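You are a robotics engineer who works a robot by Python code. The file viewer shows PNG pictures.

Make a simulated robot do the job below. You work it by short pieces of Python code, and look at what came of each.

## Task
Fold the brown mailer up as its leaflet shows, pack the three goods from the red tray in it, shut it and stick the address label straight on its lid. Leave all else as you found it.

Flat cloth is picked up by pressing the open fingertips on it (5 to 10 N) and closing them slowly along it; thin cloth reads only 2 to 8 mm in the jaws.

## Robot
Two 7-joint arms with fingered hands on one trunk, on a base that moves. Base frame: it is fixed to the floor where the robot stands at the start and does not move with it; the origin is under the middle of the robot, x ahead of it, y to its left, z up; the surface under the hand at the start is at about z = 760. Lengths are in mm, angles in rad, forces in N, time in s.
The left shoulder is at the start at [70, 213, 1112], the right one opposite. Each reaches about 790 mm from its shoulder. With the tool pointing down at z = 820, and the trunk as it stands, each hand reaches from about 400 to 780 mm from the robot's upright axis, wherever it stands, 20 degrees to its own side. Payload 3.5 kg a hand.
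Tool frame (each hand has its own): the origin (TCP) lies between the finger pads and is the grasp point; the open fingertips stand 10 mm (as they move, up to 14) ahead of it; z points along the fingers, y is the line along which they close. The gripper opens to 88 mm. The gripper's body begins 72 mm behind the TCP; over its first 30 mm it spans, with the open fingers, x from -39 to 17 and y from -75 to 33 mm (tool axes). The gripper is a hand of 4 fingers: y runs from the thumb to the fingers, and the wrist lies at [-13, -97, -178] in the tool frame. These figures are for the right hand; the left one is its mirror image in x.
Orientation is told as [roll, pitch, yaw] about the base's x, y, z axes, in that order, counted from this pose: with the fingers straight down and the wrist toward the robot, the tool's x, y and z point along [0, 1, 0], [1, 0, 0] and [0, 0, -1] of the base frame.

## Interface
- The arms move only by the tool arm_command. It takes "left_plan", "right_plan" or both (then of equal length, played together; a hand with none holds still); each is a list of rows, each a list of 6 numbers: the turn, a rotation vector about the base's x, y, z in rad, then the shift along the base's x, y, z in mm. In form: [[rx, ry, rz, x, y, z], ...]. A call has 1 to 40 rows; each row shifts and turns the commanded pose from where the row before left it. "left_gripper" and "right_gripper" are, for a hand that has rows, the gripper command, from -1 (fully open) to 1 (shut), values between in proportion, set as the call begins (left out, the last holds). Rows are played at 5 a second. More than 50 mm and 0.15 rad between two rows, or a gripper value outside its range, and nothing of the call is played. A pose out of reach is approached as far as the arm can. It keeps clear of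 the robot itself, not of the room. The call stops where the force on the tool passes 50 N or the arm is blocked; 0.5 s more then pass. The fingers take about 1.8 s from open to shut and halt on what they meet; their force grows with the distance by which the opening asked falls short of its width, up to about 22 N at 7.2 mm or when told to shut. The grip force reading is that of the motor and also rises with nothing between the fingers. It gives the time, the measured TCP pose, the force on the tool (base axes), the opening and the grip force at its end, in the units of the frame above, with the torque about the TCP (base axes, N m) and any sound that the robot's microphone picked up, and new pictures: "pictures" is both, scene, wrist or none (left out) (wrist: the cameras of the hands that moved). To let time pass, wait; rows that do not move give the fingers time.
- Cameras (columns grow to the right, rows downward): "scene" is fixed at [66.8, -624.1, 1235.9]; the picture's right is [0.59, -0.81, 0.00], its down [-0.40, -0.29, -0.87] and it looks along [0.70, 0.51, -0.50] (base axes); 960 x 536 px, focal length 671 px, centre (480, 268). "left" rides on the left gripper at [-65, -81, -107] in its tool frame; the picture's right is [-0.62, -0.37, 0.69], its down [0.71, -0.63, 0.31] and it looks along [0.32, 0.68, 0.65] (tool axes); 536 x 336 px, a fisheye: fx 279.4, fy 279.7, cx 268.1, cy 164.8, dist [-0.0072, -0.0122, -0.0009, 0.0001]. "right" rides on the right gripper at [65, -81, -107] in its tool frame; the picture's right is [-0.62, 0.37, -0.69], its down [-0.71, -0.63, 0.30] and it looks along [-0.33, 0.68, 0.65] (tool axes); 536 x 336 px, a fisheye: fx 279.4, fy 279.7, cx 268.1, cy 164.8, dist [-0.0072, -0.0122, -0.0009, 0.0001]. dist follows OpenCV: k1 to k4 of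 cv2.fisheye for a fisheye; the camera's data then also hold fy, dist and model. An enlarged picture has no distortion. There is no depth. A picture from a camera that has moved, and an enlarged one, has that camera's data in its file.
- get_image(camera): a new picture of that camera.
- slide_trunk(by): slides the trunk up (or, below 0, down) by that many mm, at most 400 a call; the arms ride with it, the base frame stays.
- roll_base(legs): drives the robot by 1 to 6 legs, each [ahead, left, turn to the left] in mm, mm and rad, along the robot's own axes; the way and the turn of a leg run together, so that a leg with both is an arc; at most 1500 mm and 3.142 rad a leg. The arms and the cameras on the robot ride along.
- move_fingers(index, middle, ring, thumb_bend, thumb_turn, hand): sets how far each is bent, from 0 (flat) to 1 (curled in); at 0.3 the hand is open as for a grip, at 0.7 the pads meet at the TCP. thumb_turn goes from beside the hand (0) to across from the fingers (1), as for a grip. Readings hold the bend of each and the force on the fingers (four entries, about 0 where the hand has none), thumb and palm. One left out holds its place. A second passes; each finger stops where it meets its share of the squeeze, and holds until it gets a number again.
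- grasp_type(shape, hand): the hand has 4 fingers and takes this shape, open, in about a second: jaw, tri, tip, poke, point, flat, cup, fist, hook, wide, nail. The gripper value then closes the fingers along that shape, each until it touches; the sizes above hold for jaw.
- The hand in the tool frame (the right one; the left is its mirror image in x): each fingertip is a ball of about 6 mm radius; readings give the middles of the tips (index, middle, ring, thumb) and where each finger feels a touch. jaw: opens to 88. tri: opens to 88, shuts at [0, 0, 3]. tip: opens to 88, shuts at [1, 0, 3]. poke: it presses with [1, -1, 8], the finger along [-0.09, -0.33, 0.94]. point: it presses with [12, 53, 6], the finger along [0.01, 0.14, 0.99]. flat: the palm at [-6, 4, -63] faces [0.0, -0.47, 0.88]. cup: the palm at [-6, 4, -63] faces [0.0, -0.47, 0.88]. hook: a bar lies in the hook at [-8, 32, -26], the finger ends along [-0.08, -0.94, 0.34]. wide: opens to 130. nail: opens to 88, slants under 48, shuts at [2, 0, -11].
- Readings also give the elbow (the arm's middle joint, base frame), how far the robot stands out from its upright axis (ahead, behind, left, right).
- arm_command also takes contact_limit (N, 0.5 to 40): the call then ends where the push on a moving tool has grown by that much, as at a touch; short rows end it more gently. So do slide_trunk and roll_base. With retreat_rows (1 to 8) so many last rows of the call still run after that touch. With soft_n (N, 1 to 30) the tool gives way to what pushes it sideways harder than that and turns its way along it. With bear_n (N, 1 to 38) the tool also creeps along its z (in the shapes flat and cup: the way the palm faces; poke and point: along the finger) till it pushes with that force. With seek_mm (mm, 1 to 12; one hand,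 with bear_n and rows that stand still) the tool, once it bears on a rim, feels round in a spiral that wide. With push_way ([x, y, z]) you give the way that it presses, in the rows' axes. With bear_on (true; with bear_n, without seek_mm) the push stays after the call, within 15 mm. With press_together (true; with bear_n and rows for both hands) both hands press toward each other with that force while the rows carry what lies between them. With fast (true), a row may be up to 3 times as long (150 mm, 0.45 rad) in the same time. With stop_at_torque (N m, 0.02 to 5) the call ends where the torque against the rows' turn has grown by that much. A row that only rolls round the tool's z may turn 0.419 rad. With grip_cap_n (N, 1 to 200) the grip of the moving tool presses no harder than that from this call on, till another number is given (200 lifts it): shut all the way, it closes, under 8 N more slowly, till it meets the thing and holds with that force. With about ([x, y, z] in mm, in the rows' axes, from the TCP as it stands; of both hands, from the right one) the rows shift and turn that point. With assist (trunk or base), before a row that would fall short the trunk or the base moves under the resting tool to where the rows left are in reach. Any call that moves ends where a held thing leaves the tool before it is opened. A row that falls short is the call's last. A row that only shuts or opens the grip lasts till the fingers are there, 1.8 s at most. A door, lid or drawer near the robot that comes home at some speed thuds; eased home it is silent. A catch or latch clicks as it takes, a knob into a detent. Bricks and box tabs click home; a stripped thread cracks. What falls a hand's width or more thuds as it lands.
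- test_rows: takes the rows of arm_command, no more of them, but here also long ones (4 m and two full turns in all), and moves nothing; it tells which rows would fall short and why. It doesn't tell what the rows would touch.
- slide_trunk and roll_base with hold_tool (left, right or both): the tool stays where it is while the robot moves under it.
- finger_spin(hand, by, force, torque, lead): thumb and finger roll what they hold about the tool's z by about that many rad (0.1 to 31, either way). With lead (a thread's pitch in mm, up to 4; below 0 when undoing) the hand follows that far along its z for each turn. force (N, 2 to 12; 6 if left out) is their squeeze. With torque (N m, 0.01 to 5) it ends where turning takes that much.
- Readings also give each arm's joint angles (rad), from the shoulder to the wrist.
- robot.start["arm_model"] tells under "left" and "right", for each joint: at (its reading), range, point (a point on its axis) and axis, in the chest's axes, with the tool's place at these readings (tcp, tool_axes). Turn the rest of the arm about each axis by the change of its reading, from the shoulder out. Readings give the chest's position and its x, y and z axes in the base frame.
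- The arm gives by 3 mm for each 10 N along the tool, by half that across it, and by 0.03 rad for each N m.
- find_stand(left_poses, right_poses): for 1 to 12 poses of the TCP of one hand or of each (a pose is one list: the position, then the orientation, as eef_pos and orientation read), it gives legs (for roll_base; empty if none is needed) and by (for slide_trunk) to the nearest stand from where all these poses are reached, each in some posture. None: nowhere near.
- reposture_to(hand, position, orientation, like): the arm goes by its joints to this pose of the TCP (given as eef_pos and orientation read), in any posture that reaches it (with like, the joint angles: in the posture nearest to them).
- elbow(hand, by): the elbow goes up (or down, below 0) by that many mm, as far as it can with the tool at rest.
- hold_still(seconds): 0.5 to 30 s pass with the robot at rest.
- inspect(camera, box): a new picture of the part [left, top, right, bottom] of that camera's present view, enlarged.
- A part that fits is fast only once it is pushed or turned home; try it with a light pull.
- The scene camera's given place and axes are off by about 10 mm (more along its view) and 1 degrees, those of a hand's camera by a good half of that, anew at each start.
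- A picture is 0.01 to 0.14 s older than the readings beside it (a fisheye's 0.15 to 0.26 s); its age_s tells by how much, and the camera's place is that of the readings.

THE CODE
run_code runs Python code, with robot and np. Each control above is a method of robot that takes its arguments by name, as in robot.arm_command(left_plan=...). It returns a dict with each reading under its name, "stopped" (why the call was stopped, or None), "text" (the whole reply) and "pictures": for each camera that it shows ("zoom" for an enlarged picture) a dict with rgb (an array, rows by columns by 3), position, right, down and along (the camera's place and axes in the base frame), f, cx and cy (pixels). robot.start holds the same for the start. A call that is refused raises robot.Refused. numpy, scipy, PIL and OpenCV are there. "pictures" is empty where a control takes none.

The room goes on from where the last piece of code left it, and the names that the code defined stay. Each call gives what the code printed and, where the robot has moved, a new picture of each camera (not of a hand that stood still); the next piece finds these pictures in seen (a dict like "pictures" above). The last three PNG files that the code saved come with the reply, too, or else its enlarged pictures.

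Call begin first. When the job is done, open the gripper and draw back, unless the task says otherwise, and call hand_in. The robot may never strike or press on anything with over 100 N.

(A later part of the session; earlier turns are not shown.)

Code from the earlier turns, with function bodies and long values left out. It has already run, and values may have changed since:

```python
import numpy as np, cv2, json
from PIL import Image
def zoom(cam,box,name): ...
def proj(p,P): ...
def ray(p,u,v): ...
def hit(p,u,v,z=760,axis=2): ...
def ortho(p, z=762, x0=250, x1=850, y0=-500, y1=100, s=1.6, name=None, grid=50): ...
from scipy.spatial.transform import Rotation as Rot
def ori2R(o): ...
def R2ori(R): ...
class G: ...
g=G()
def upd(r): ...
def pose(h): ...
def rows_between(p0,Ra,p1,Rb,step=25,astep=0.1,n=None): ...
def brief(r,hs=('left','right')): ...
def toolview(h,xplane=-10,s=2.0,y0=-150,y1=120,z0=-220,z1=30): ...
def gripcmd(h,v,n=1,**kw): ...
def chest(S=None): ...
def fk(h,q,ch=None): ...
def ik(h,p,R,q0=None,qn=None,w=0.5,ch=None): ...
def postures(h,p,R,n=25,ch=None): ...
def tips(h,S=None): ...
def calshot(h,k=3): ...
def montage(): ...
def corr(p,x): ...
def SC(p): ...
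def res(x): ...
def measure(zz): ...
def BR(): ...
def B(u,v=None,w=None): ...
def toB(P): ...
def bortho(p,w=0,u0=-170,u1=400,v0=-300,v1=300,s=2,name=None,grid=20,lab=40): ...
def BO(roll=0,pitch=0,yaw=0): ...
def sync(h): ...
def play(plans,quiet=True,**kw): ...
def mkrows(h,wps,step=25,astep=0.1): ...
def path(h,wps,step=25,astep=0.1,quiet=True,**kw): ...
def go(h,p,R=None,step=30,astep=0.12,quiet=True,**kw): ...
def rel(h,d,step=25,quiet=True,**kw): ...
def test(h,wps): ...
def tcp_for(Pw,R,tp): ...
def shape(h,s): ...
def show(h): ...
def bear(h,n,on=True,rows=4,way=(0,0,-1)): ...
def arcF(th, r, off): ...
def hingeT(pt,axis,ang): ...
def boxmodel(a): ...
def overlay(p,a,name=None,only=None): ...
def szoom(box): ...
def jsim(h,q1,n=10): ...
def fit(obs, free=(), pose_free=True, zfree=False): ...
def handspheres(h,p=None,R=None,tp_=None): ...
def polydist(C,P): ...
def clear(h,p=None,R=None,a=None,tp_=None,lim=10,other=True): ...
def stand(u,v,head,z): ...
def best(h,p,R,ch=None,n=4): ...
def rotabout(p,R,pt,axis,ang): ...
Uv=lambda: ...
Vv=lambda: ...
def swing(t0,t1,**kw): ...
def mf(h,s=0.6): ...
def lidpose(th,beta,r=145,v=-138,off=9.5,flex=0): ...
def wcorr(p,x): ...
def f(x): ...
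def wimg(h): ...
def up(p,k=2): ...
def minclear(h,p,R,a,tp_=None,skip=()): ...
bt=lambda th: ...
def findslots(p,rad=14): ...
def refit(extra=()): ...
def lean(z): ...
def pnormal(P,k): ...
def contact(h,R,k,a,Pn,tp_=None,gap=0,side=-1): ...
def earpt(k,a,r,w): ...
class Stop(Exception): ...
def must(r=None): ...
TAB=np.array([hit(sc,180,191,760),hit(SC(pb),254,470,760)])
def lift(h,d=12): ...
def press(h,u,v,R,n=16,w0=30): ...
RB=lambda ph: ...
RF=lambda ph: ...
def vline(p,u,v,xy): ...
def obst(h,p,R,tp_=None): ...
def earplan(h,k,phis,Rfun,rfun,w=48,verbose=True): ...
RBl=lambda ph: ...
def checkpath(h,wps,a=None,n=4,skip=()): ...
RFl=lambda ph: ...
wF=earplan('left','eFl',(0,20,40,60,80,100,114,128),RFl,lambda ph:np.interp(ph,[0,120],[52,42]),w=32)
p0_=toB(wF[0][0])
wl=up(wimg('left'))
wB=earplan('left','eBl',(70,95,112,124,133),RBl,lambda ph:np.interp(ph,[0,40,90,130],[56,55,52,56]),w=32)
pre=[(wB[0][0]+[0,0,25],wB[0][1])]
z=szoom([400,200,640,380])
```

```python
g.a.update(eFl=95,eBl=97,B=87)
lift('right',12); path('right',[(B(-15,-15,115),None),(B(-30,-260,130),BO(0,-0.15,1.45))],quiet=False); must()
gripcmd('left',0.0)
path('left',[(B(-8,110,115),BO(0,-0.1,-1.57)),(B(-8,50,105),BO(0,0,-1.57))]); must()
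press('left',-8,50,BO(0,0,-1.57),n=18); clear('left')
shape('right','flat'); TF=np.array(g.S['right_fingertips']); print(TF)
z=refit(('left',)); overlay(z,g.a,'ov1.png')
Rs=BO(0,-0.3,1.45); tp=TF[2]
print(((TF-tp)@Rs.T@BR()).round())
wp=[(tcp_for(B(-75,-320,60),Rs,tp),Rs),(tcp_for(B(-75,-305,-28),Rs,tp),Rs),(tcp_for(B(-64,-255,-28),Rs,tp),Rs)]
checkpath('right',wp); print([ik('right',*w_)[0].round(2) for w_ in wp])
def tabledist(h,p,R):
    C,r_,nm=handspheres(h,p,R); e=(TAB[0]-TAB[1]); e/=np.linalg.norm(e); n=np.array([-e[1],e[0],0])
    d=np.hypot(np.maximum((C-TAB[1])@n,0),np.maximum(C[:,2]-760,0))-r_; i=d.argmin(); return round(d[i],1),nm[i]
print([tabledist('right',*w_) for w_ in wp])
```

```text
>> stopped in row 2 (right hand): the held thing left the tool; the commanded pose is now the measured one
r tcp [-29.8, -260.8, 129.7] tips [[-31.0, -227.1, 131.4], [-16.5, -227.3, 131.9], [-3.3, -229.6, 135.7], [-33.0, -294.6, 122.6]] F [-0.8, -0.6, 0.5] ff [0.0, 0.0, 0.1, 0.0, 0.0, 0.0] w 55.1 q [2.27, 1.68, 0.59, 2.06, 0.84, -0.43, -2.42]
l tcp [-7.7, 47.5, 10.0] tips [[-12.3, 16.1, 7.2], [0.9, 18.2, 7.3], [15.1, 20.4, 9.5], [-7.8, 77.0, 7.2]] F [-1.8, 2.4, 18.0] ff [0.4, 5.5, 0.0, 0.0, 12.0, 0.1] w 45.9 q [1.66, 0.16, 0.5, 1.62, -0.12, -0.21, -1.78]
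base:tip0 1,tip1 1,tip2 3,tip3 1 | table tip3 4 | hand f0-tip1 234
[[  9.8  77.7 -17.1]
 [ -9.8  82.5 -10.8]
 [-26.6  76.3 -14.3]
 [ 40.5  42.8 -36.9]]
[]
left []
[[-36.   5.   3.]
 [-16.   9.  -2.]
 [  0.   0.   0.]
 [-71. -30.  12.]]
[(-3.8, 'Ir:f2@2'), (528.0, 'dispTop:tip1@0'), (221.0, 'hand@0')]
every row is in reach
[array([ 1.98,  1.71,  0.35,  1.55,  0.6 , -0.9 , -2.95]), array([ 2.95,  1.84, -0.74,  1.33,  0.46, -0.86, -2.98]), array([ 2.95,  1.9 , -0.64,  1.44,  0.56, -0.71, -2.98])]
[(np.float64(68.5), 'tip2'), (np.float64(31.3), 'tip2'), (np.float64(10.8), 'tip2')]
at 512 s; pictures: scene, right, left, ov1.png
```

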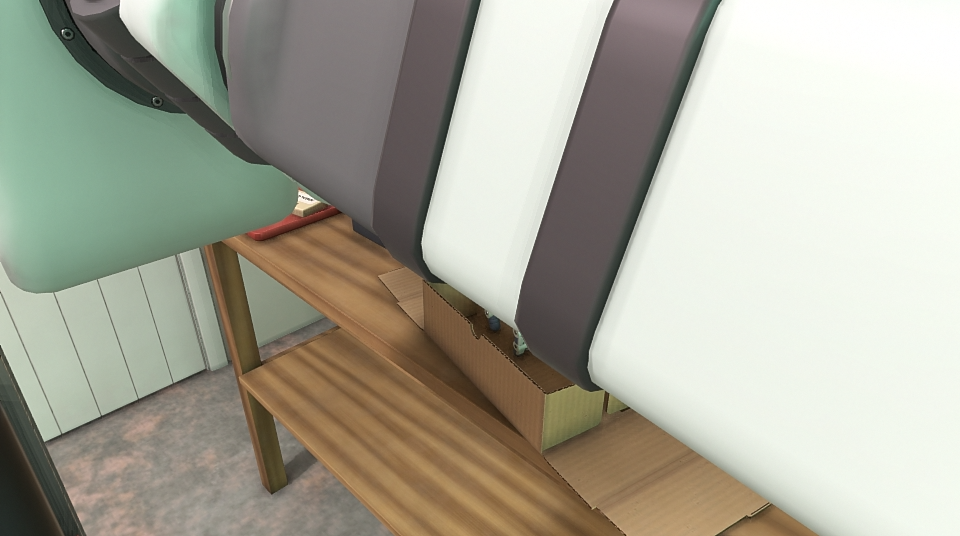

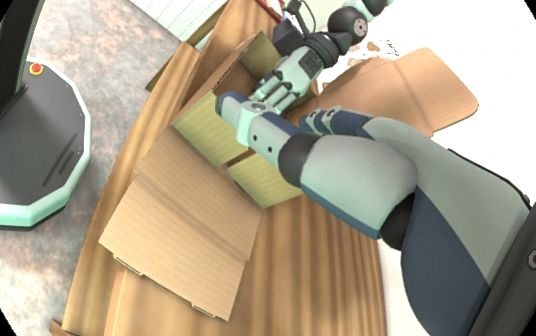

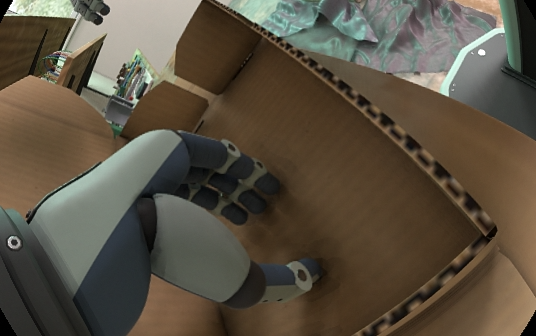

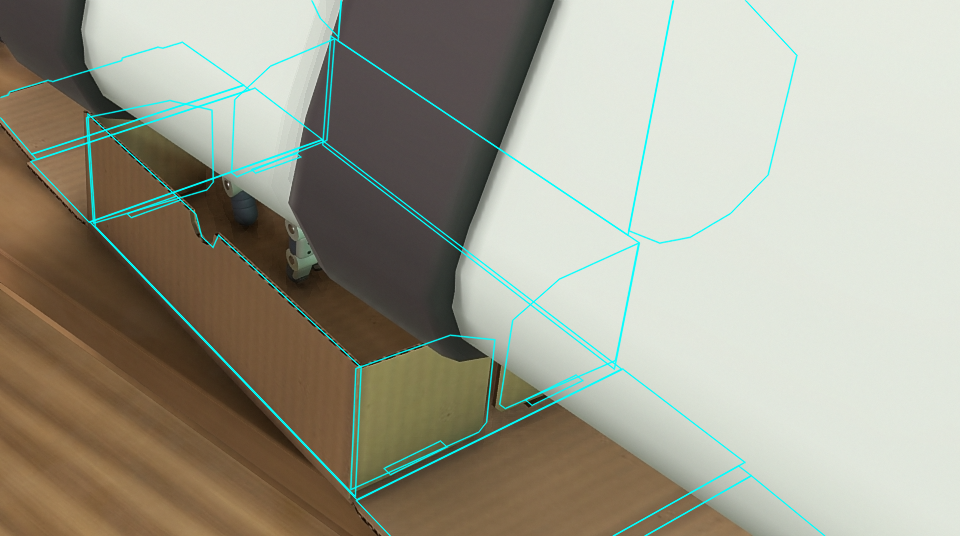

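```python
for ya in (0.7,1.0,1.25):
    Rs=BO(0,-0.25,ya); k=1 if ya<0.9 else 2; tp=TF[k]
    P_=tcp_for(B(-62,-258,-28),Rs,tp)
    print(ya,((TF-tp)@Rs.T@BR()).round().tolist(),tabledist('right',P_,Rs)); o=postures('right',P_,Rs,n=7)
```

```text
0.7 [[-17.0, 11.0, 5.0], [0.0, 0.0, 0.0], [6.0, -17.0, 2.0], [-67.0, 10.0, 15.0]] (np.float64(7.3), 'tip2')
[ 0.78  1.26  0.58  1.78 -1.02  0.   -2.13] elbow [ 222. -680. 1107.] margin 0.45
[ 0.88  1.19  0.4   1.77 -1.11  0.05 -2.09] elbow [ 241. -679. 1103.] margin 0.35
[ 0.88  1.19  0.4   1.77 -1.11  0.05 -2.09] elbow [ 242. -679. 1102.] margin 0.35
[ 0.9   1.16  0.35  1.76 -1.15  0.06 -2.08] elbow [ 248. -678. 1101.] margin 0.32
1.0 [[-30.0, 20.0, 3.0], [-10.0, 15.0, -2.0], [0.0, 0.0, 0.0], [-77.0, 4.0, 14.0]] (np.float64(9.4), 'tip2')
[ 0.96  1.29  0.53  1.7  -0.79 -0.26 -2.21] elbow [ 228. -685. 1123.] margin 0.68
[ 1.06  1.2   0.31  1.67 -0.93 -0.21 -2.14] elbow [ 253. -683. 1119.] margin 0.54
[ 1.08  1.17  0.27  1.67 -0.96 -0.2  -2.12] elbow [ 259. -683. 1118.] margin 0.50
[ 1.08  1.17  0.26  1.67 -0.97 -0.2  -2.12] elbow [ 260. -682. 1117.] margin 0.50
1.25 [[-34.0, 12.0, 3.0], [-14.0, 12.0, -2.0], [0.0, 0.0, 0.0], [-76.0, -15.0, 14.0]] (np.float64(9.4), 'tip2')
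[ 1.13  1.25  0.43  1.57 -0.65 -0.5  -2.25] elbow [ 248. -687. 1131.] margin 0.75
[ 1.19  1.16  0.24  1.54 -0.83 -0.45 -2.15] elbow [ 271. -684. 1127.] margin 0.64
[ 1.2   1.08  0.12  1.52 -0.96 -0.4  -2.09] elbow [ 289. -680. 1122.] margin 0.51
[ 1.2   1.08  0.12  1.51 -0.96 -0.39 -2.08] elbow [ 290. -679. 1122.] margin 0.50
[ 2.67  2.44  0.37  1.42  1.32 -0.19  2.98] elbow [ 113. -574.  992.] margin 0.02
at 512 s; pictures: none, as the robot has not moved
```

```python
Rs=BO(0,-0.25,1.2); tp=TF[2]
def repost(h,p,R,q0,lim=15):
    q1,e=ik(h,p,R,q0=q0); qa=np.array(g.S[h+'_joint angles']); worst=999
    for s_ in np.linspace(0,1,8):
        pp,RR,_=fk(h,qa+(q1-qa)*s_); worst=min(worst,minclear(h,pp,RR,g.a)[0],obst(h,pp,RR)[0],tabledist(h,pp,RR)[0])
    print('repost',q1.round(2),round(e,2),'clear',worst)
    if worst<lim or e>2: raise Stop('repost')
    r=upd(robot.reposture_to(hand=h,position=list(map(float,p)),orientation=list(map(float,R2ori(R))),like=list(map(float,q1)))); sync(h); show(h)
repost('right',tcp_for(B(-40,-290,110),Rs,tp),Rs,[1.7,0.9,0.1,1.7,-0.7,-0.5,-2.1])
wp=[(tcp_for(B(-85,-310,30),Rs,tp),Rs),(tcp_for(B(-85,-305,-30),Rs,tp),Rs),(tcp_for(B(-63,-258,-30),Rs,tp),Rs)]
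checkpath('right',wp); print([tabledist('right',*w_) for w_ in wp])
path('right',wp[:2],step=20,quiet=False); must()
path('right',wp[2:],step=7,quiet=False,contact_limit=4); must()
path('right',[(tcp_for(B(-63,-256,-5),Rs,tp),Rs),(tcp_for(B(-60,-248,20),Rs,tp),Rs)],step=6,quiet=False,contact_limit=5); must()
wr=up(wimg('right')); g.a.update(Or=12,Sr=3,Ir=3); overlay(wr,g.a,'ov1.png');
```

```text
repost [ 2.08  0.99 -0.75  1.88 -1.08 -0.46 -2.01] 0.0 clear 50.0
r tcp [-89.8, -346.9, 76.9] tips [[-72.2, -274.6, 116.5], [-51.2, -273.6, 114.8], [-37.4, -287.4, 116.9], [-109.7, -301.7, 125.9]] F [0.2, -0.0, 0.5] ff [0.0, 0.0, 0.1, 0.1, 0.0, 0.1] w 0.3 q [2.08, 0.98, -0.77, 1.89, -1.1, -0.46, -2.02]
[(-2.7, 'Ir:f2@2'), (554.0, 'dispR:tip1@2'), (242.0, 'hand@2')]
every row is in reach
[(np.float64(54.4), 'tip2'), (np.float64(38.3), 'tip2'), (np.float64(7.6), 'tip2')]
r tcp [-135.7, -359.5, -64.0] tips [[-118.1, -287.2, -24.4], [-97.1, -286.2, -26.1], [-83.2, -300.0, -24.0], [-155.6, -314.4, -15.0]] F [0.5, -0.1, -0.3] ff [0.0, 0.0, 0.0, 0.0, 0.1, 0.1] w 0.3 q [1.04, 1.23, 0.29, 1.45, -0.94, -0.52, -2.12]
r tcp [-113.2, -312.9, -62.9] tips [[-95.6, -240.6, -23.3], [-74.7, -239.6, -25.0], [-60.8, -253.4, -22.9], [-133.2, -267.7, -13.9]] F [-0.2, 0.4, 0.2] ff [0.1, 0.1, 0.1, 0.0, 0.0, 0.0] w 0.3 q [1.17, 1.17, 0.24, 1.58, -0.84, -0.4, -2.16]
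r tcp [-112.4, -303.0, -11.5] tips [[-94.2, -230.7, 27.9], [-73.2, -229.9, 26.3], [-60.3, -243.6, 27.6], [-132.0, -257.5, 37.4]] F [-0.1, 0.1, -0.6] ff [0.0, 1.1, 0.0, 0.0, 0.0, 0.0] w 0.3 q [1.66, 1.28, -0.09, 1.82, -0.66, -0.39, -2.27]
at 522 s; pictures: scene, right, ov1.png
```

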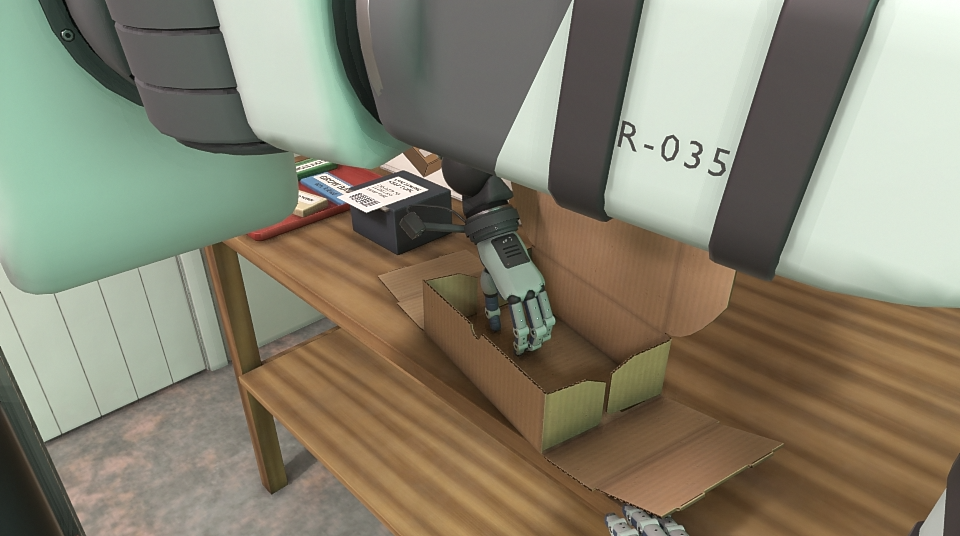

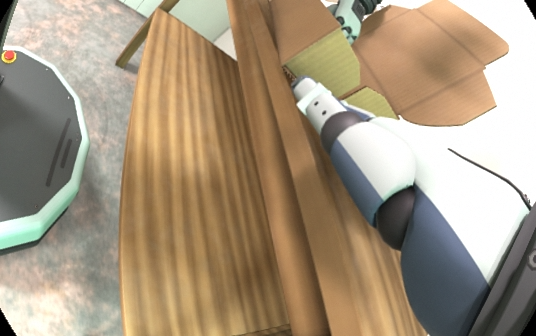

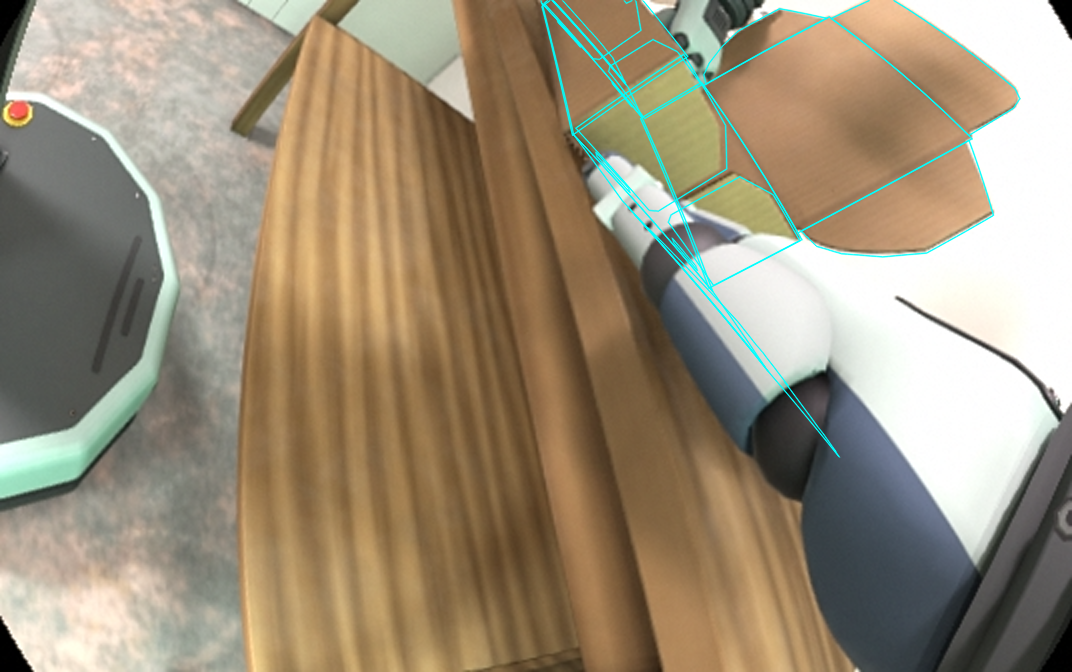

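```python
tp=np.array(g.S['right_fingertips'][1])
def sidept(s,th,r,off,u):
    th=np.radians(th); return B(u,s*(122.3+r*np.cos(th)+off*np.sin(th)),-1.5+r*np.sin(th)-off*np.cos(th))
Rs2=BO(0,-0.25,1.5)
path('right',[(tcp_for(B(-45,-230,29),Rs,tp),Rs),(tcp_for(sidept(-1,25,112,8.5,-25),Rs2,tp),Rs2)],step=6,astep=0.05,quiet=False,contact_limit=4); must()
for th in (40,55,70,82,92):
    path('right',[(tcp_for(sidept(-1,x,112,8.5,-15),Rs2,tp),Rs2) for x in (th-6,th)],step=8,quiet=False,contact_limit=4); must()
z=szoom([500,270,800,500]); g.a.update(Or=87,Sr=6,Ir=6); overlay(z,g.a,'ov1.png'); show('left')
```

```text
r tcp [-40.3, -307.8, 1.1] tips [[-45.1, -235.3, 39.7], [-26.0, -227.7, 36.0], [-8.2, -237.1, 34.4], [-72.7, -270.4, 50.0]] F [-0.4, -0.1, -1.0] ff [0.9, 0.1, 0.0, 0.0, 0.0, 0.0] w 80.7 q [1.68, 1.07, 0.0, 1.57, -0.61, -0.67, -2.16]
r tcp [-29.8, -296.4, 24.3] tips [[-34.7, -222.7, 64.5], [-15.0, -215.8, 57.3], [2.5, -225.2, 59.2], [-62.0, -258.7, 73.1]] F [-0.2, -0.1, -2.3] ff [0.2, 1.2, 0.0, 0.0, 0.0, 0.0] w 80.7 q [1.84, 1.07, -0.05, 1.66, -0.52, -0.66, -2.16]
r tcp [-30.0, -276.0, 45.3] tips [[-35.1, -202.5, 85.8], [-15.1, -194.4, 83.7], [2.0, -204.7, 81.5], [-62.3, -238.6, 94.3]] F [0.7, -1.1, -0.9] ff [0.0, 1.1, 0.1, 0.1, 0.1, 0.0] w 0.0 q [1.97, 1.04, -0.13, 1.77, -0.5, -0.6, -2.16]
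r tcp [-30.7, -249.8, 63.7] tips [[-35.9, -176.3, 104.3], [-16.4, -168.7, 100.8], [0.6, -180.0, 100.2], [-63.1, -212.5, 112.7]] F [-0.5, -1.6, 0.0] ff [0.1, 1.1, 0.1, 0.0, 0.0, 0.0] w 0.0 q [2.04, 1.0, -0.16, 1.87, -0.48, -0.53, -2.14]
r tcp [-29.7, -229.3, 69.9] tips [[-34.8, -155.9, 110.5], [-15.7, -148.9, 105.6], [1.3, -159.3, 104.2], [-62.1, -192.0, 118.9]] F [-0.2, -0.7, -1.0] ff [0.0, 0.9, 0.1, 0.1, 0.0, 0.1] w 0.0 q [2.05, 0.97, -0.14, 1.93, -0.47, -0.47, -2.13]
r tcp [-29.7, -208.2, 73.5] tips [[-34.8, -134.7, 114.1], [-14.3, -125.2, 121.0], [3.1, -138.6, 109.3], [-62.0, -170.9, 122.5]] F [-0.2, 0.6, 0.8] ff [0.1, 0.8, 0.0, 0.0, 0.0, 0.0] w 0.0 q [2.04, 0.94, -0.1, 1.97, -0.46, -0.41, -2.11]
l tcp [-6.7, 46.2, 9.0] tips [[-12.2, 17.8, 6.2], [3.1, 19.3, 6.5], [16.1, 19.1, 8.4], [-6.3, 72.6, 6.7]] F [-0.2, -0.6, 17.1] ff [5.2, 0.4, 0.0, 0.0, 11.7, 0.0] w 42.9 q [1.65, 0.17, 0.52, 1.61, -0.1, -0.21, -1.79]
at 534 s; pictures: scene, right, ov1.png
```

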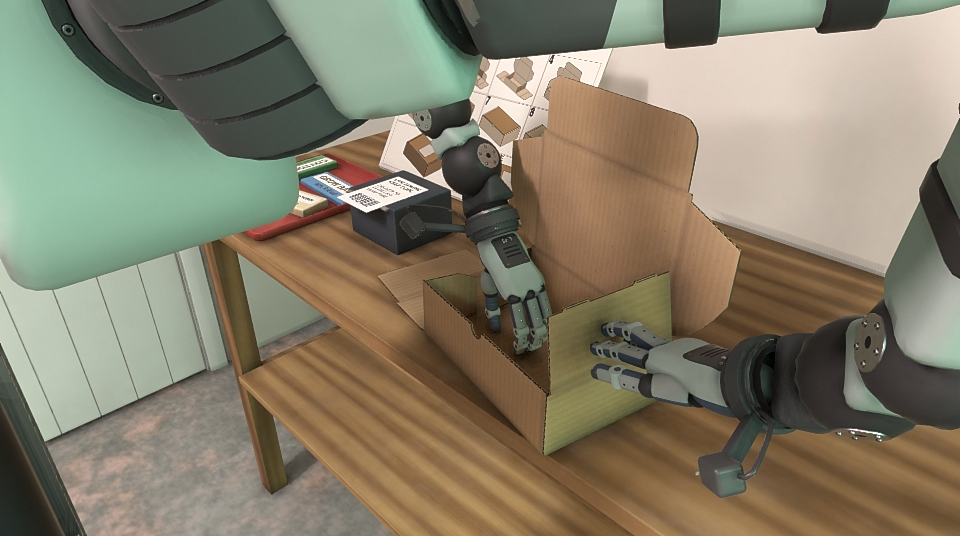

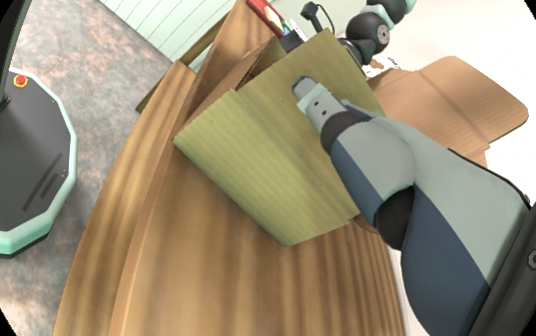

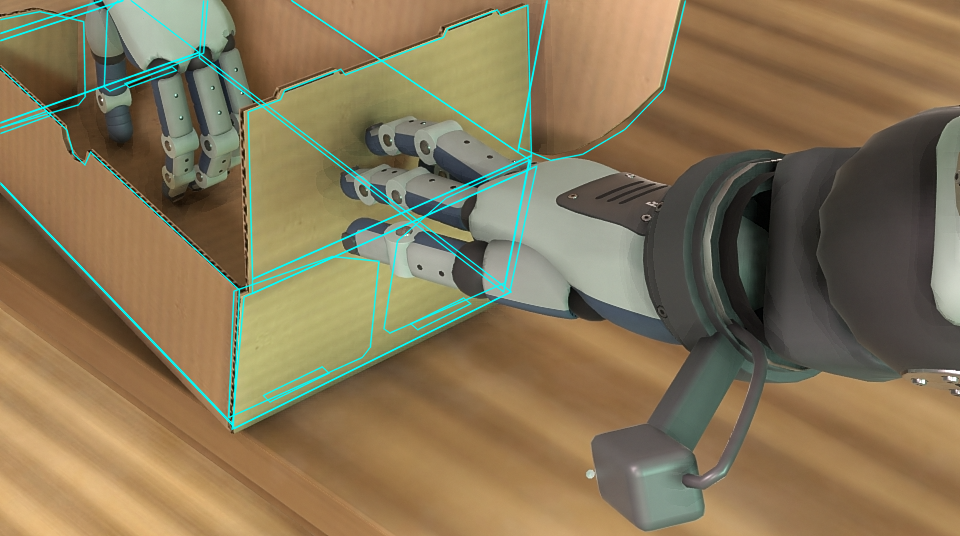

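```python
def rollpt(s,psi,r,off,u,hv=119.,hw=72.):
    ps=np.radians(psi); return B(u,s*(hv-r*np.sin(ps)+off*np.cos(ps)),hw+r*np.cos(ps)+off*np.sin(ps))
tp=np.array([-9.8,83,-11.5])
for ps in (20,40,60,78,95):
    R_=BO(0,np.interp(ps,[0,95],[-0.25,0.05]),1.5)
    path('right',[(tcp_for(rollpt(-1,x,np.interp(x,[0,40],[48,53]),9,-10),R_,tp),R_) for x in (ps-10,ps)],step=7,quiet=False,contact_limit=5); must()
z=szoom([500,270,740,470]); g.a.update(Or=90,Sr=48,Ir=47); overlay(z,g.a,'ov1.png'); Image.fromarray(z['rgb']).save('a.png'); show('left')
```

```text
r tcp [-25.6, -188.0, 94.9] tips [[-30.8, -112.3, 131.2], [-10.7, -106.1, 124.2], [5.9, -114.8, 125.7], [-58.1, -147.9, 141.6]] F [-0.2, -2.7, 0.0] ff [0.1, 1.7, 0.1, 0.1, 0.1, 0.1] w 0.0 q [2.15, 0.86, -0.11, 2.08, -0.4, -0.32, -2.05]
r tcp [-25.9, -172.3, 96.6] tips [[-30.7, -94.5, 128.1], [-11.4, -84.4, 131.0], [6.4, -98.1, 123.3], [-57.9, -129.3, 140.9]] F [-0.1, -1.4, 1.7] ff [0.0, 1.8, 0.0, 0.1, 0.1, 0.0] w 0.0 q [2.15, 0.78, -0.06, 2.13, -0.36, -0.22, -2.0]
r tcp [-25.2, -157.8, 89.1] tips [[-29.6, -78.3, 116.0], [-10.8, -69.6, 112.5], [7.6, -83.3, 109.7], [-56.9, -112.2, 131.0]] F [-1.3, -1.1, 2.3] ff [0.0, 2.1, 0.0, 0.0, 0.1, 0.0] w 0.0 q [2.11, 0.71, -0.0, 2.14, -0.32, -0.13, -1.94]
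r tcp [-25.8, -149.8, 80.7] tips [[-30.3, -68.8, 103.1], [-9.6, -61.9, 98.2], [6.8, -72.4, 98.0], [-57.5, -101.9, 120.0]] F [-0.7, -0.4, 2.3] ff [0.0, 1.9, 0.1, 0.0, 0.1, 0.0] w 0.0 q [2.08, 0.65, 0.04, 2.14, -0.29, -0.06, -1.9]
r tcp [-26.0, -147.0, 70.1] tips [[-30.4, -64.9, 87.6], [-10.8, -59.5, 81.5], [6.1, -68.6, 84.4], [-57.6, -96.8, 106.5]] F [0.0, -0.6, 2.3] ff [0.0, 2.0, 0.0, 0.0, 0.1, 0.0] w 0.0 q [2.04, 0.59, 0.07, 2.13, -0.26, -0.01, -1.86]
l tcp [-6.5, 46.3, 9.0] tips [[-12.0, 17.9, 6.3], [3.3, 19.5, 6.5], [16.3, 19.2, 8.5], [-6.1, 72.7, 6.7]] F [-0.3, -1.1, 17.6] ff [4.3, 0.3, 0.1, 0.0, 12.3, 0.0] w 42.7 q [1.65, 0.17, 0.52, 1.61, -0.1, -0.21, -1.79]
at 540 s; pictures: scene, right, ov1.png, a.png
```

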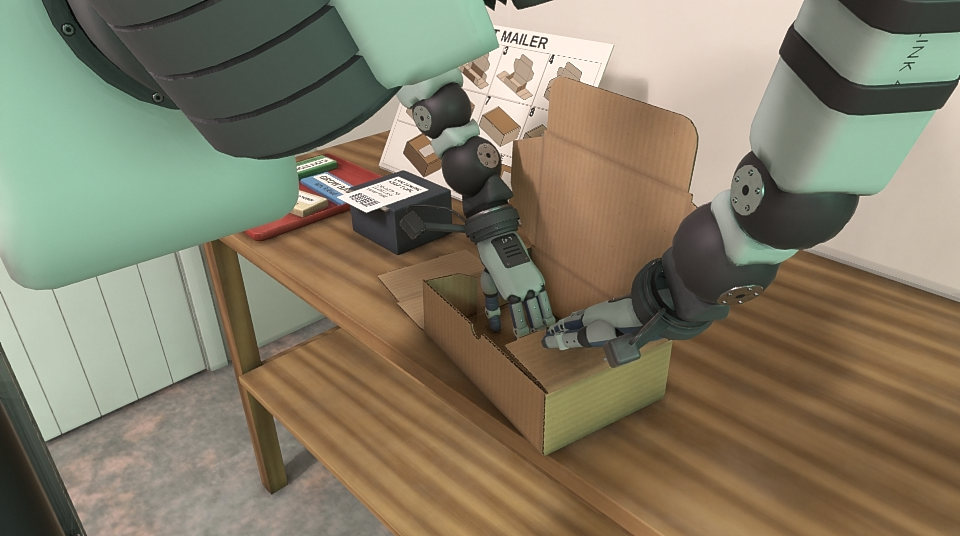

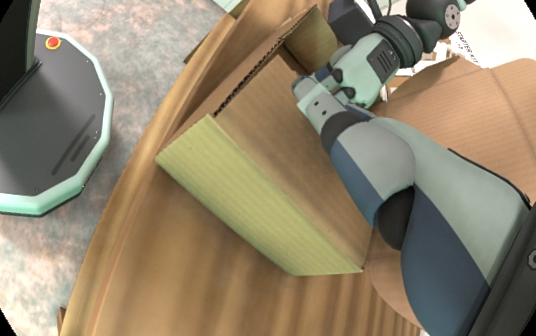

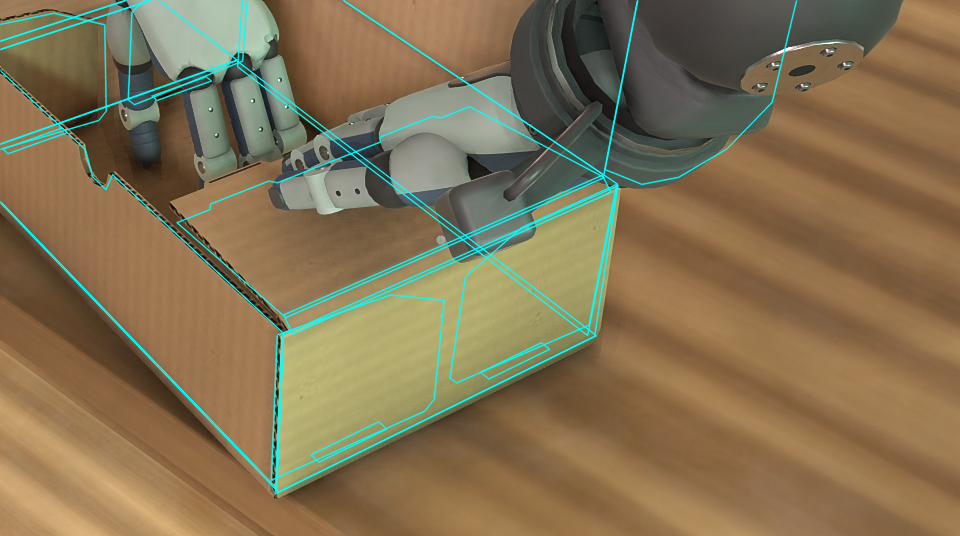

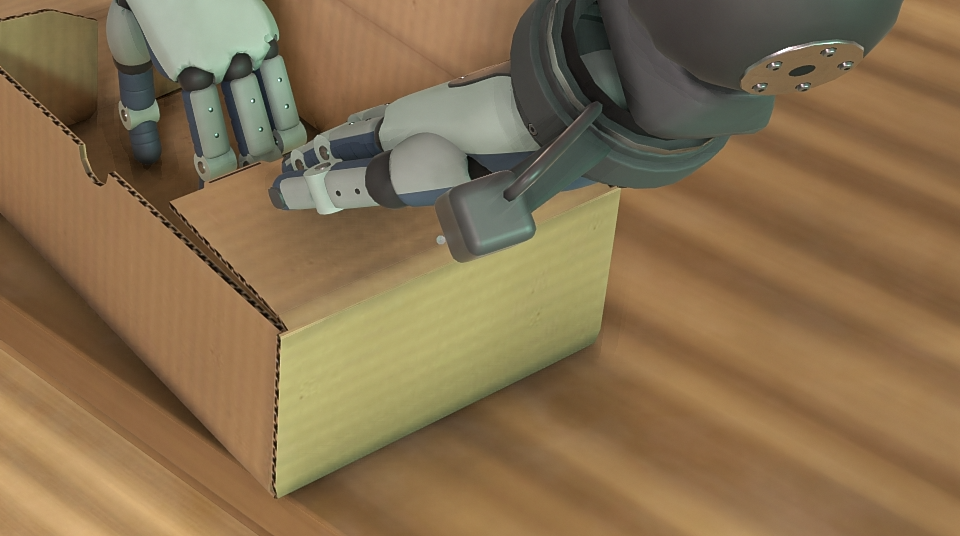

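```python
upd(robot.hold_still(seconds=2))
R_=BO(0,0,1.5)
path('right',[(tcp_for(B(-10,-72,110),R_,tp),R_),(tcp_for(B(-10,-105,140),R_,tp),R_),(tcp_for(B(-10,-150,165),R_,tp),R_)],step=10,quiet=False)
shape('right','jaw'); gripcmd('right',-1); sync('right')
z=szoom([500,240,780,470]); g.a.update(Or=70,Sr=55,Ir=3); overlay(z,g.a,'ov1.png'); show('right')
```

```text
r tcp [-25.7, -231.6, 154.0] tips [[-30.1, -150.4, 175.4], [-10.6, -143.6, 170.4], [6.4, -153.9, 171.9], [-57.2, -183.2, 192.8]] F [-0.1, 0.1, 0.4] ff [0.0, 0.1, 0.0, 0.0, 0.1, 0.1] w 0.0 q [2.55, 0.74, -0.32, 2.21, -0.23, -0.37, -1.96]
r tcp [-25.8, -231.3, 153.6] tips [[-27.3, -180.5, 151.3], [-12.4, -182.3, 151.5], [0.5, -183.7, 154.4], [-30.4, -280.9, 152.1]] F [0.5, -0.8, 0.9] ff [0.1, 0.1, 0.0, 0.0, 0.0, 0.1] w 80.1 q [2.55, 0.74, -0.32, 2.21, -0.23, -0.37, -1.96]
at 547 s; pictures: scene, right, ov1.png
```

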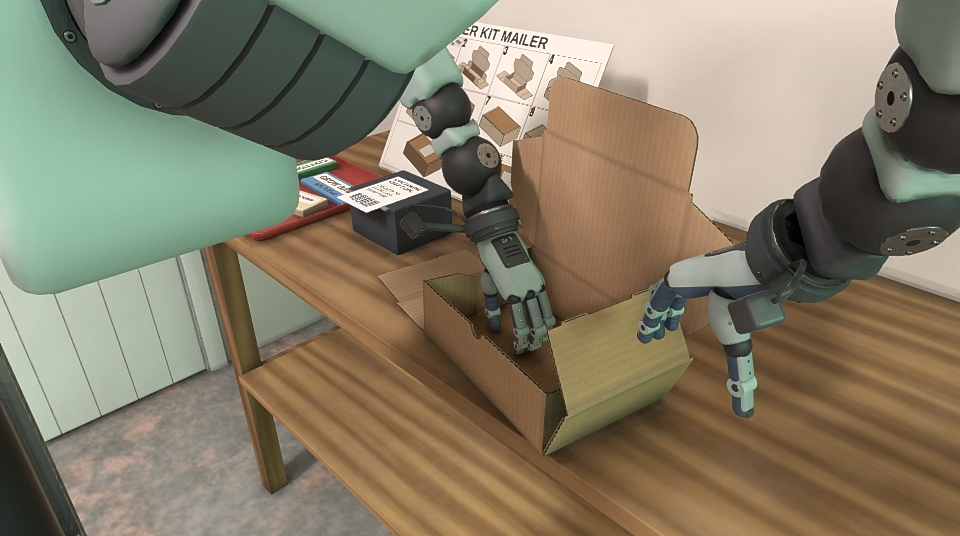

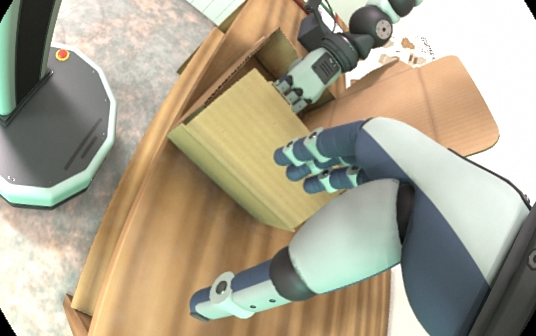

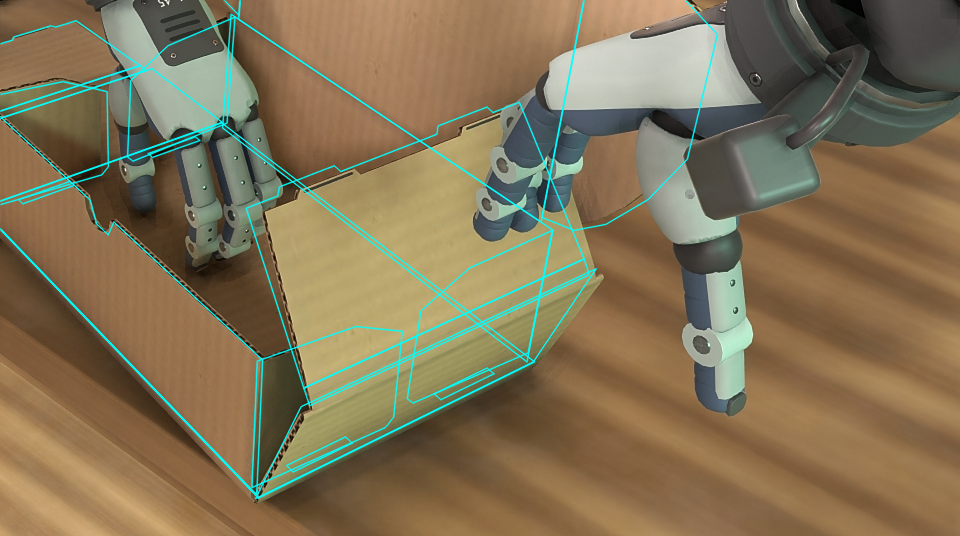

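```python
Rj=BO(0,0,1.57)
def rollgrip(s,psi,r=50,gap=2):
    ps=np.radians(psi); fv=115.3-r*np.sin(ps)+8.2*np.cos(ps); fw=71.5+r*np.cos(ps)+8.2*np.sin(ps)
    tv=130.5+gap; sep=tv-fv
    return B(s*9,s*(tv+fv)/2,fw+3),1-(sep-12)/44
tpj=np.array([-9.3,50,3.])
path('right',[(tcp_for(B(0,-140,135),Rj,tpj),Rj)],step=15)
path('right',[(tcp_for(B(0,-112,120),Rj,tpj),Rj),(tcp_for(B(0,-80,103),Rj,tpj),Rj),(tcp_for(B(0,-68,88),Rj,tpj),Rj),(tcp_for(B(0,-65,74),Rj,tpj),Rj)],step=6,quiet=False,contact_limit=5); must()
for ps in (108,122,136):
    p_,gv=rollgrip(-1,ps,gap=6 if ps<110 else 2)
    go('right',p_,Rj,step=3,right_gripper=float(gv),quiet=False,contact_limit=8); must()
z=szoom([500,270,740,470]); g.a.update(Or=90,Sr=90,Ir=46); overlay(z,g.a,'ov1.png'); 
wl=wimg('left'); Image.fromarray(up(wl)['rgb']).save('a.png')
```

```text
r tcp [-8.4, -115.8, 79.0] tips [[-13.4, -65.1, 77.3], [0.5, -64.7, 77.2], [14.5, -66.5, 80.3], [-9.5, -165.6, 77.1]] F [-0.6, -0.2, 2.4] ff [0.1, 2.6, 0.1, 0.1, 0.1, 0.0] w 79.6 q [2.02, 0.55, 0.16, 2.06, -0.26, -0.1, -1.82]
r tcp [-8.3, -99.1, 67.7] tips [[-13.4, -62.3, 65.2], [0.7, -65.9, 64.6], [14.6, -62.0, 67.1], [-8.2, -134.5, 63.8]] F [-0.8, -0.6, 2.1] ff [0.1, 2.2, 0.1, 0.1, 0.0, 0.0] w 57.7 q [1.97, 0.51, 0.2, 2.03, -0.26, -0.06, -1.8]
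r tcp [-8.1, -99.8, 56.0] tips [[-13.5, -67.7, 53.1], [1.1, -67.4, 52.8], [14.9, -66.4, 55.5], [-7.8, -132.6, 54.4]] F [0.1, 0.2, 1.4] ff [0.0, 1.5, 0.0, 0.0, 0.1, 0.0] w 51.7 q [1.92, 0.5, 0.2, 2.0, -0.27, -0.05, -1.81]
r tcp [-8.4, -102.9, 43.9] tips [[-13.4, -76.4, 41.2], [0.7, -74.6, 40.9], [15.0, -78.8, 44.6], [-9.2, -130.2, 41.8]] F [-1.2, -0.6, 1.8] ff [1.2, 0.4, 0.4, 0.0, 0.9, 0.0] w 41.6 q [1.88, 0.5, 0.2, 1.97, -0.28, -0.05, -1.82]
at 559 s; pictures: scene, right, ov1.png, a.png
```

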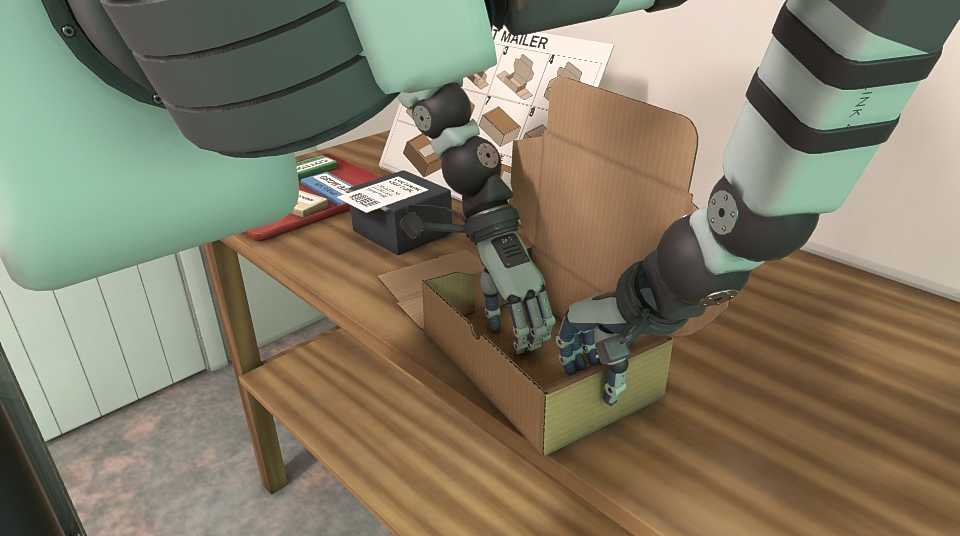

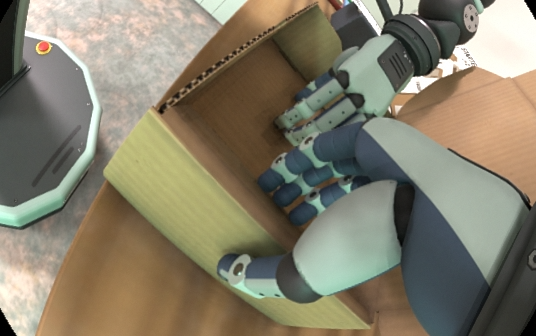

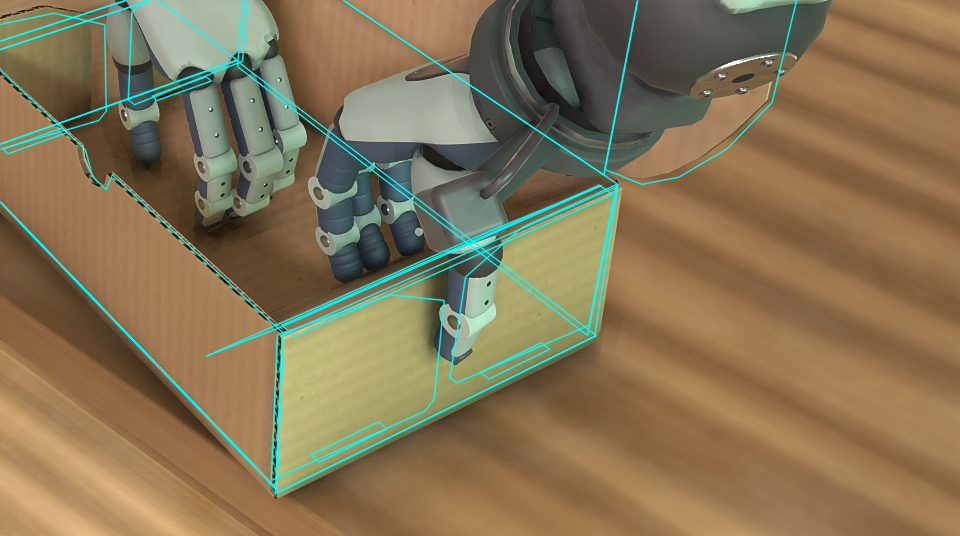

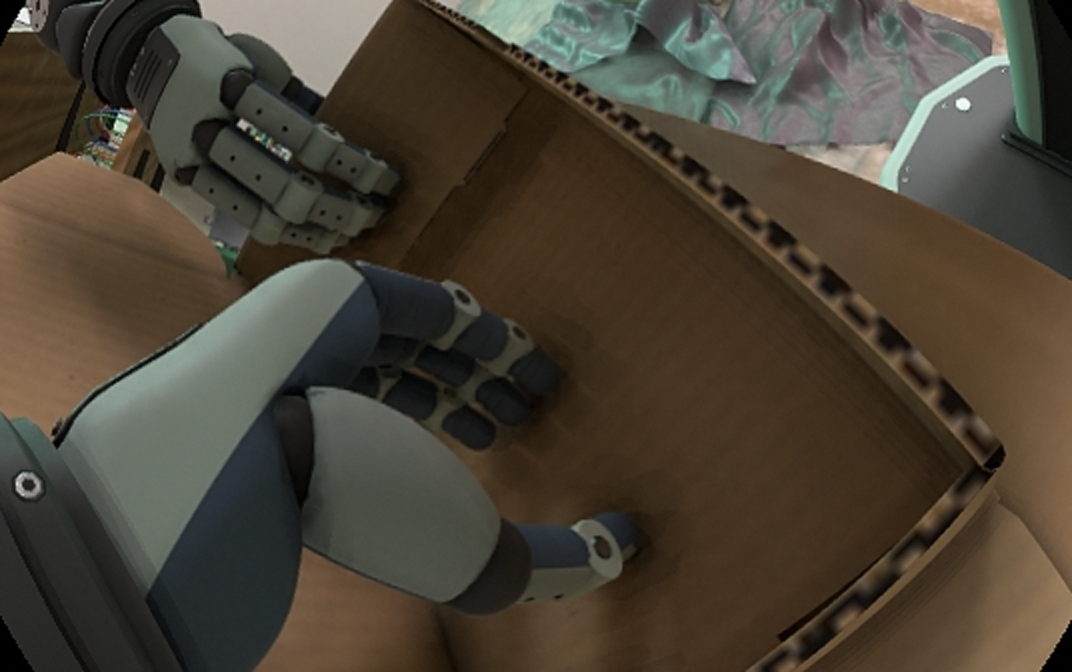

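```python
for ps in (148,159,169,177):
    p_,gv=rollgrip(-1,ps,gap=1)
    go('right',p_,Rj,step=3,right_gripper=float(gv),quiet=False,contact_limit=8); must()
    print(ps,gv,g.S['right_gripper_force'])
wl=wimg('left'); Image.fromarray(up(wl)['rgb']).save('a.png')
```

```text
r tcp [-7.1, -107.0, 36.0] tips [[-12.5, -83.5, 32.7], [2.1, -82.9, 33.4], [16.2, -84.3, 35.6], [-7.2, -128.9, 33.9]] F [-0.7, -1.1, 3.1] ff [1.9, 0.3, 0.1, 0.1, 1.7, 0.1] w 34.7 q [1.86, 0.5, 0.2, 1.96, -0.3, -0.05, -1.83]
148 0.14431914545129654 1.6
r tcp [-8.2, -111.5, 30.5] tips [[-12.4, -92.9, 27.9], [1.0, -91.9, 26.8], [14.9, -91.5, 31.3], [-8.1, -129.3, 28.4]] F [0.9, -0.6, 2.6] ff [1.7, 0.1, 0.0, 0.1, 1.6, 0.1] w 28.5 q [1.84, 0.51, 0.19, 1.94, -0.3, -0.06, -1.84]
159 0.32332370512404396 1.9
r tcp [-8.2, -112.8, 28.9] tips [[-13.1, -96.7, 25.3], [0.8, -94.6, 26.9], [15.0, -95.3, 29.0], [-7.8, -128.2, 26.3]] F [0.8, -1.0, 7.2] ff [9.5, 3.1, 0.9, 0.0, 13.4, 0.0] w 22.2 q [1.83, 0.52, 0.19, 1.93, -0.31, -0.07, -1.86]
169 0.5047774392477706 9.8
r tcp [-8.3, -113.0, 28.9] tips [[-13.2, -97.0, 25.4], [2.6, -96.2, 25.6], [14.2, -96.7, 28.6], [-8.6, -127.2, 26.4]] F [0.3, 1.7, 8.4] ff [13.5, 6.5, 2.0, 0.0, 18.1, 0.0] w 20.4 q [1.83, 0.52, 0.18, 1.93, -0.32, -0.07, -1.86]
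177 0.6589645455196657 18.1
at 563 s; pictures: scene, right, a.png
```

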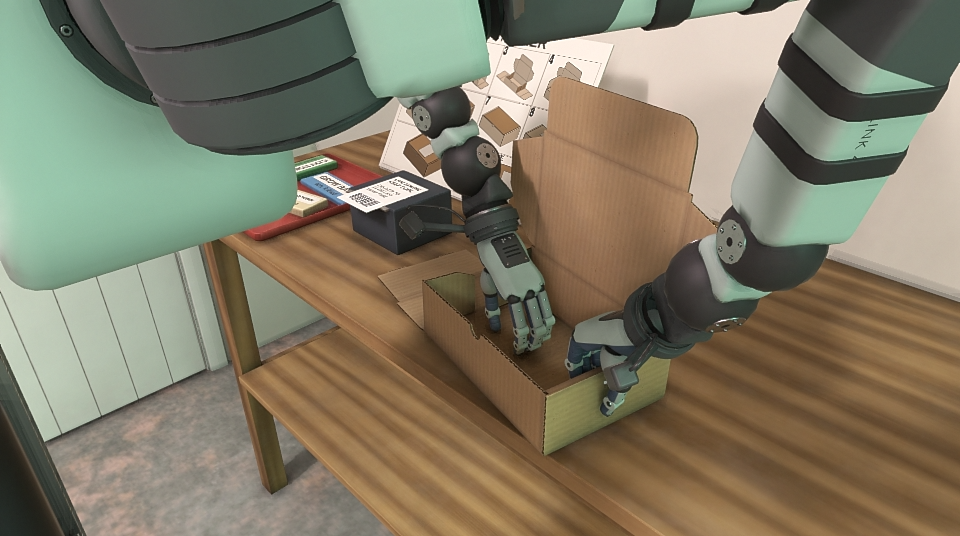

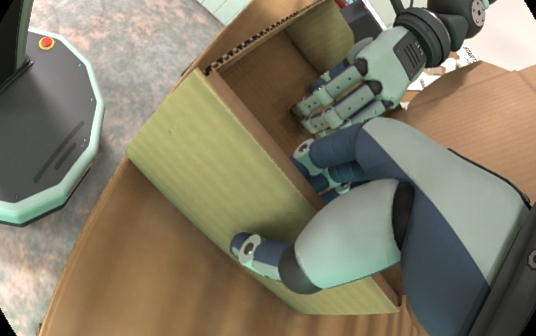

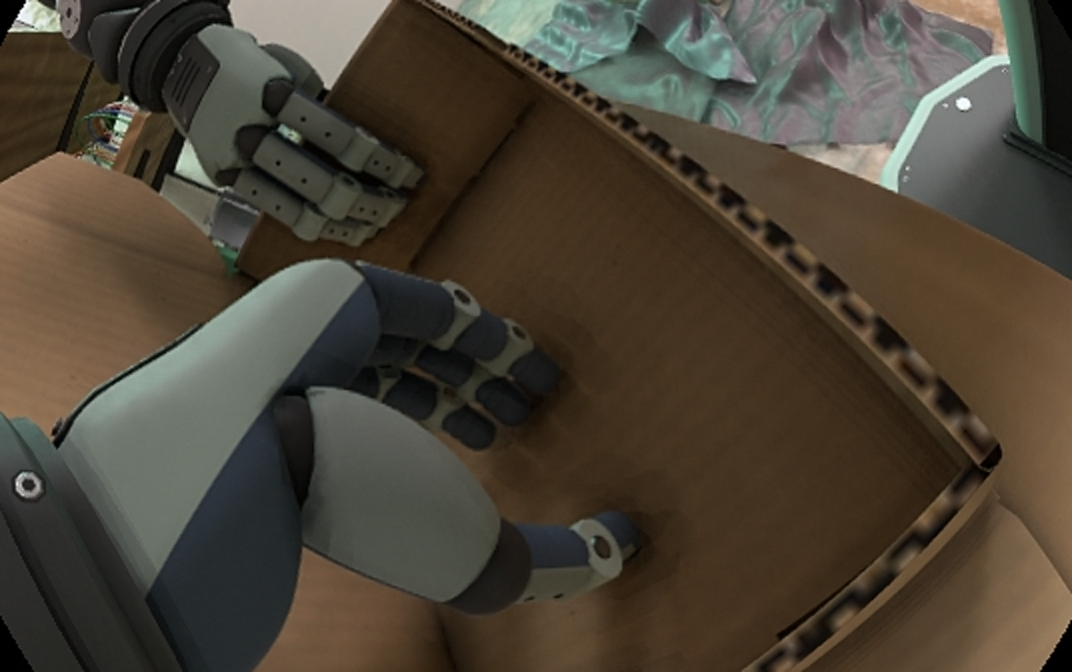

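```python
r=rel('right',(0,0,5),step=2,quiet=False); print(mf('right'))
r=gripcmd('right',1.0,n=4); show('right'); print(r['right_gripper_force'],[l for l in r['text'].split('\n') if 'sound' in l or 'click' in l])
r=rel('right',(0,0,2.5),step=1,quiet=False); print(mf('right')); show('left')
z=robot.inspect(camera='left',box=[130,0,330,150]); Image.fromarray(z['pictures']['zoom']['rgb']).save('a.png')
```

```text
r tcp [-8.6, -113.9, 30.1] tips [[-13.7, -96.8, 27.3], [0.7, -97.0, 26.7], [15.1, -97.2, 31.0], [-8.9, -128.1, 27.7]] F [0.3, 5.8, 0.2] ff [9.2, 4.5, 1.8, 0.1, 11.0, 0.0] w 19.0 q [1.84, 0.52, 0.18, 1.94, -0.32, -0.07, -1.86]
[ 0.2   5.11 -0.02]
r tcp [-8.5, -115.2, 30.1] tips [[-12.3, -99.9, 27.0], [0.9, -100.0, 27.0], [14.7, -99.9, 30.8], [-8.5, -127.4, 28.1]] F [-0.0, 3.1, -0.1] ff [12.2, 5.7, 1.6, 0.1, 16.8, 0.1] w 16.6 q [1.84, 0.52, 0.18, 1.94, -0.32, -0.07, -1.86]
22.3 []
r tcp [-8.6, -116.6, 29.9] tips [[-13.0, -103.7, 27.0], [0.9, -103.5, 27.0], [14.6, -102.2, 31.4], [-8.8, -128.0, 27.7]] F [-0.1, 1.9, 1.0] ff [11.2, 5.1, 1.1, 0.0, 16.1, 0.0] w 13.7 q [1.85, 0.52, 0.18, 1.94, -0.31, -0.07, -1.86]
[-0.44  1.43  0.36]
l tcp [-6.6, 46.3, 9.0] tips [[-12.1, 17.9, 6.3], [3.2, 19.4, 6.5], [16.2, 19.2, 8.5], [-6.2, 72.7, 6.7]] F [0.3, -0.4, 17.6] ff [5.0, 0.3, 0.1, 0.1, 12.0, 0.1] w 42.6 q [1.65, 0.17, 0.52, 1.62, -0.1, -0.2, -1.78]
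at 567 s; pictures: scene, right, a.png
```

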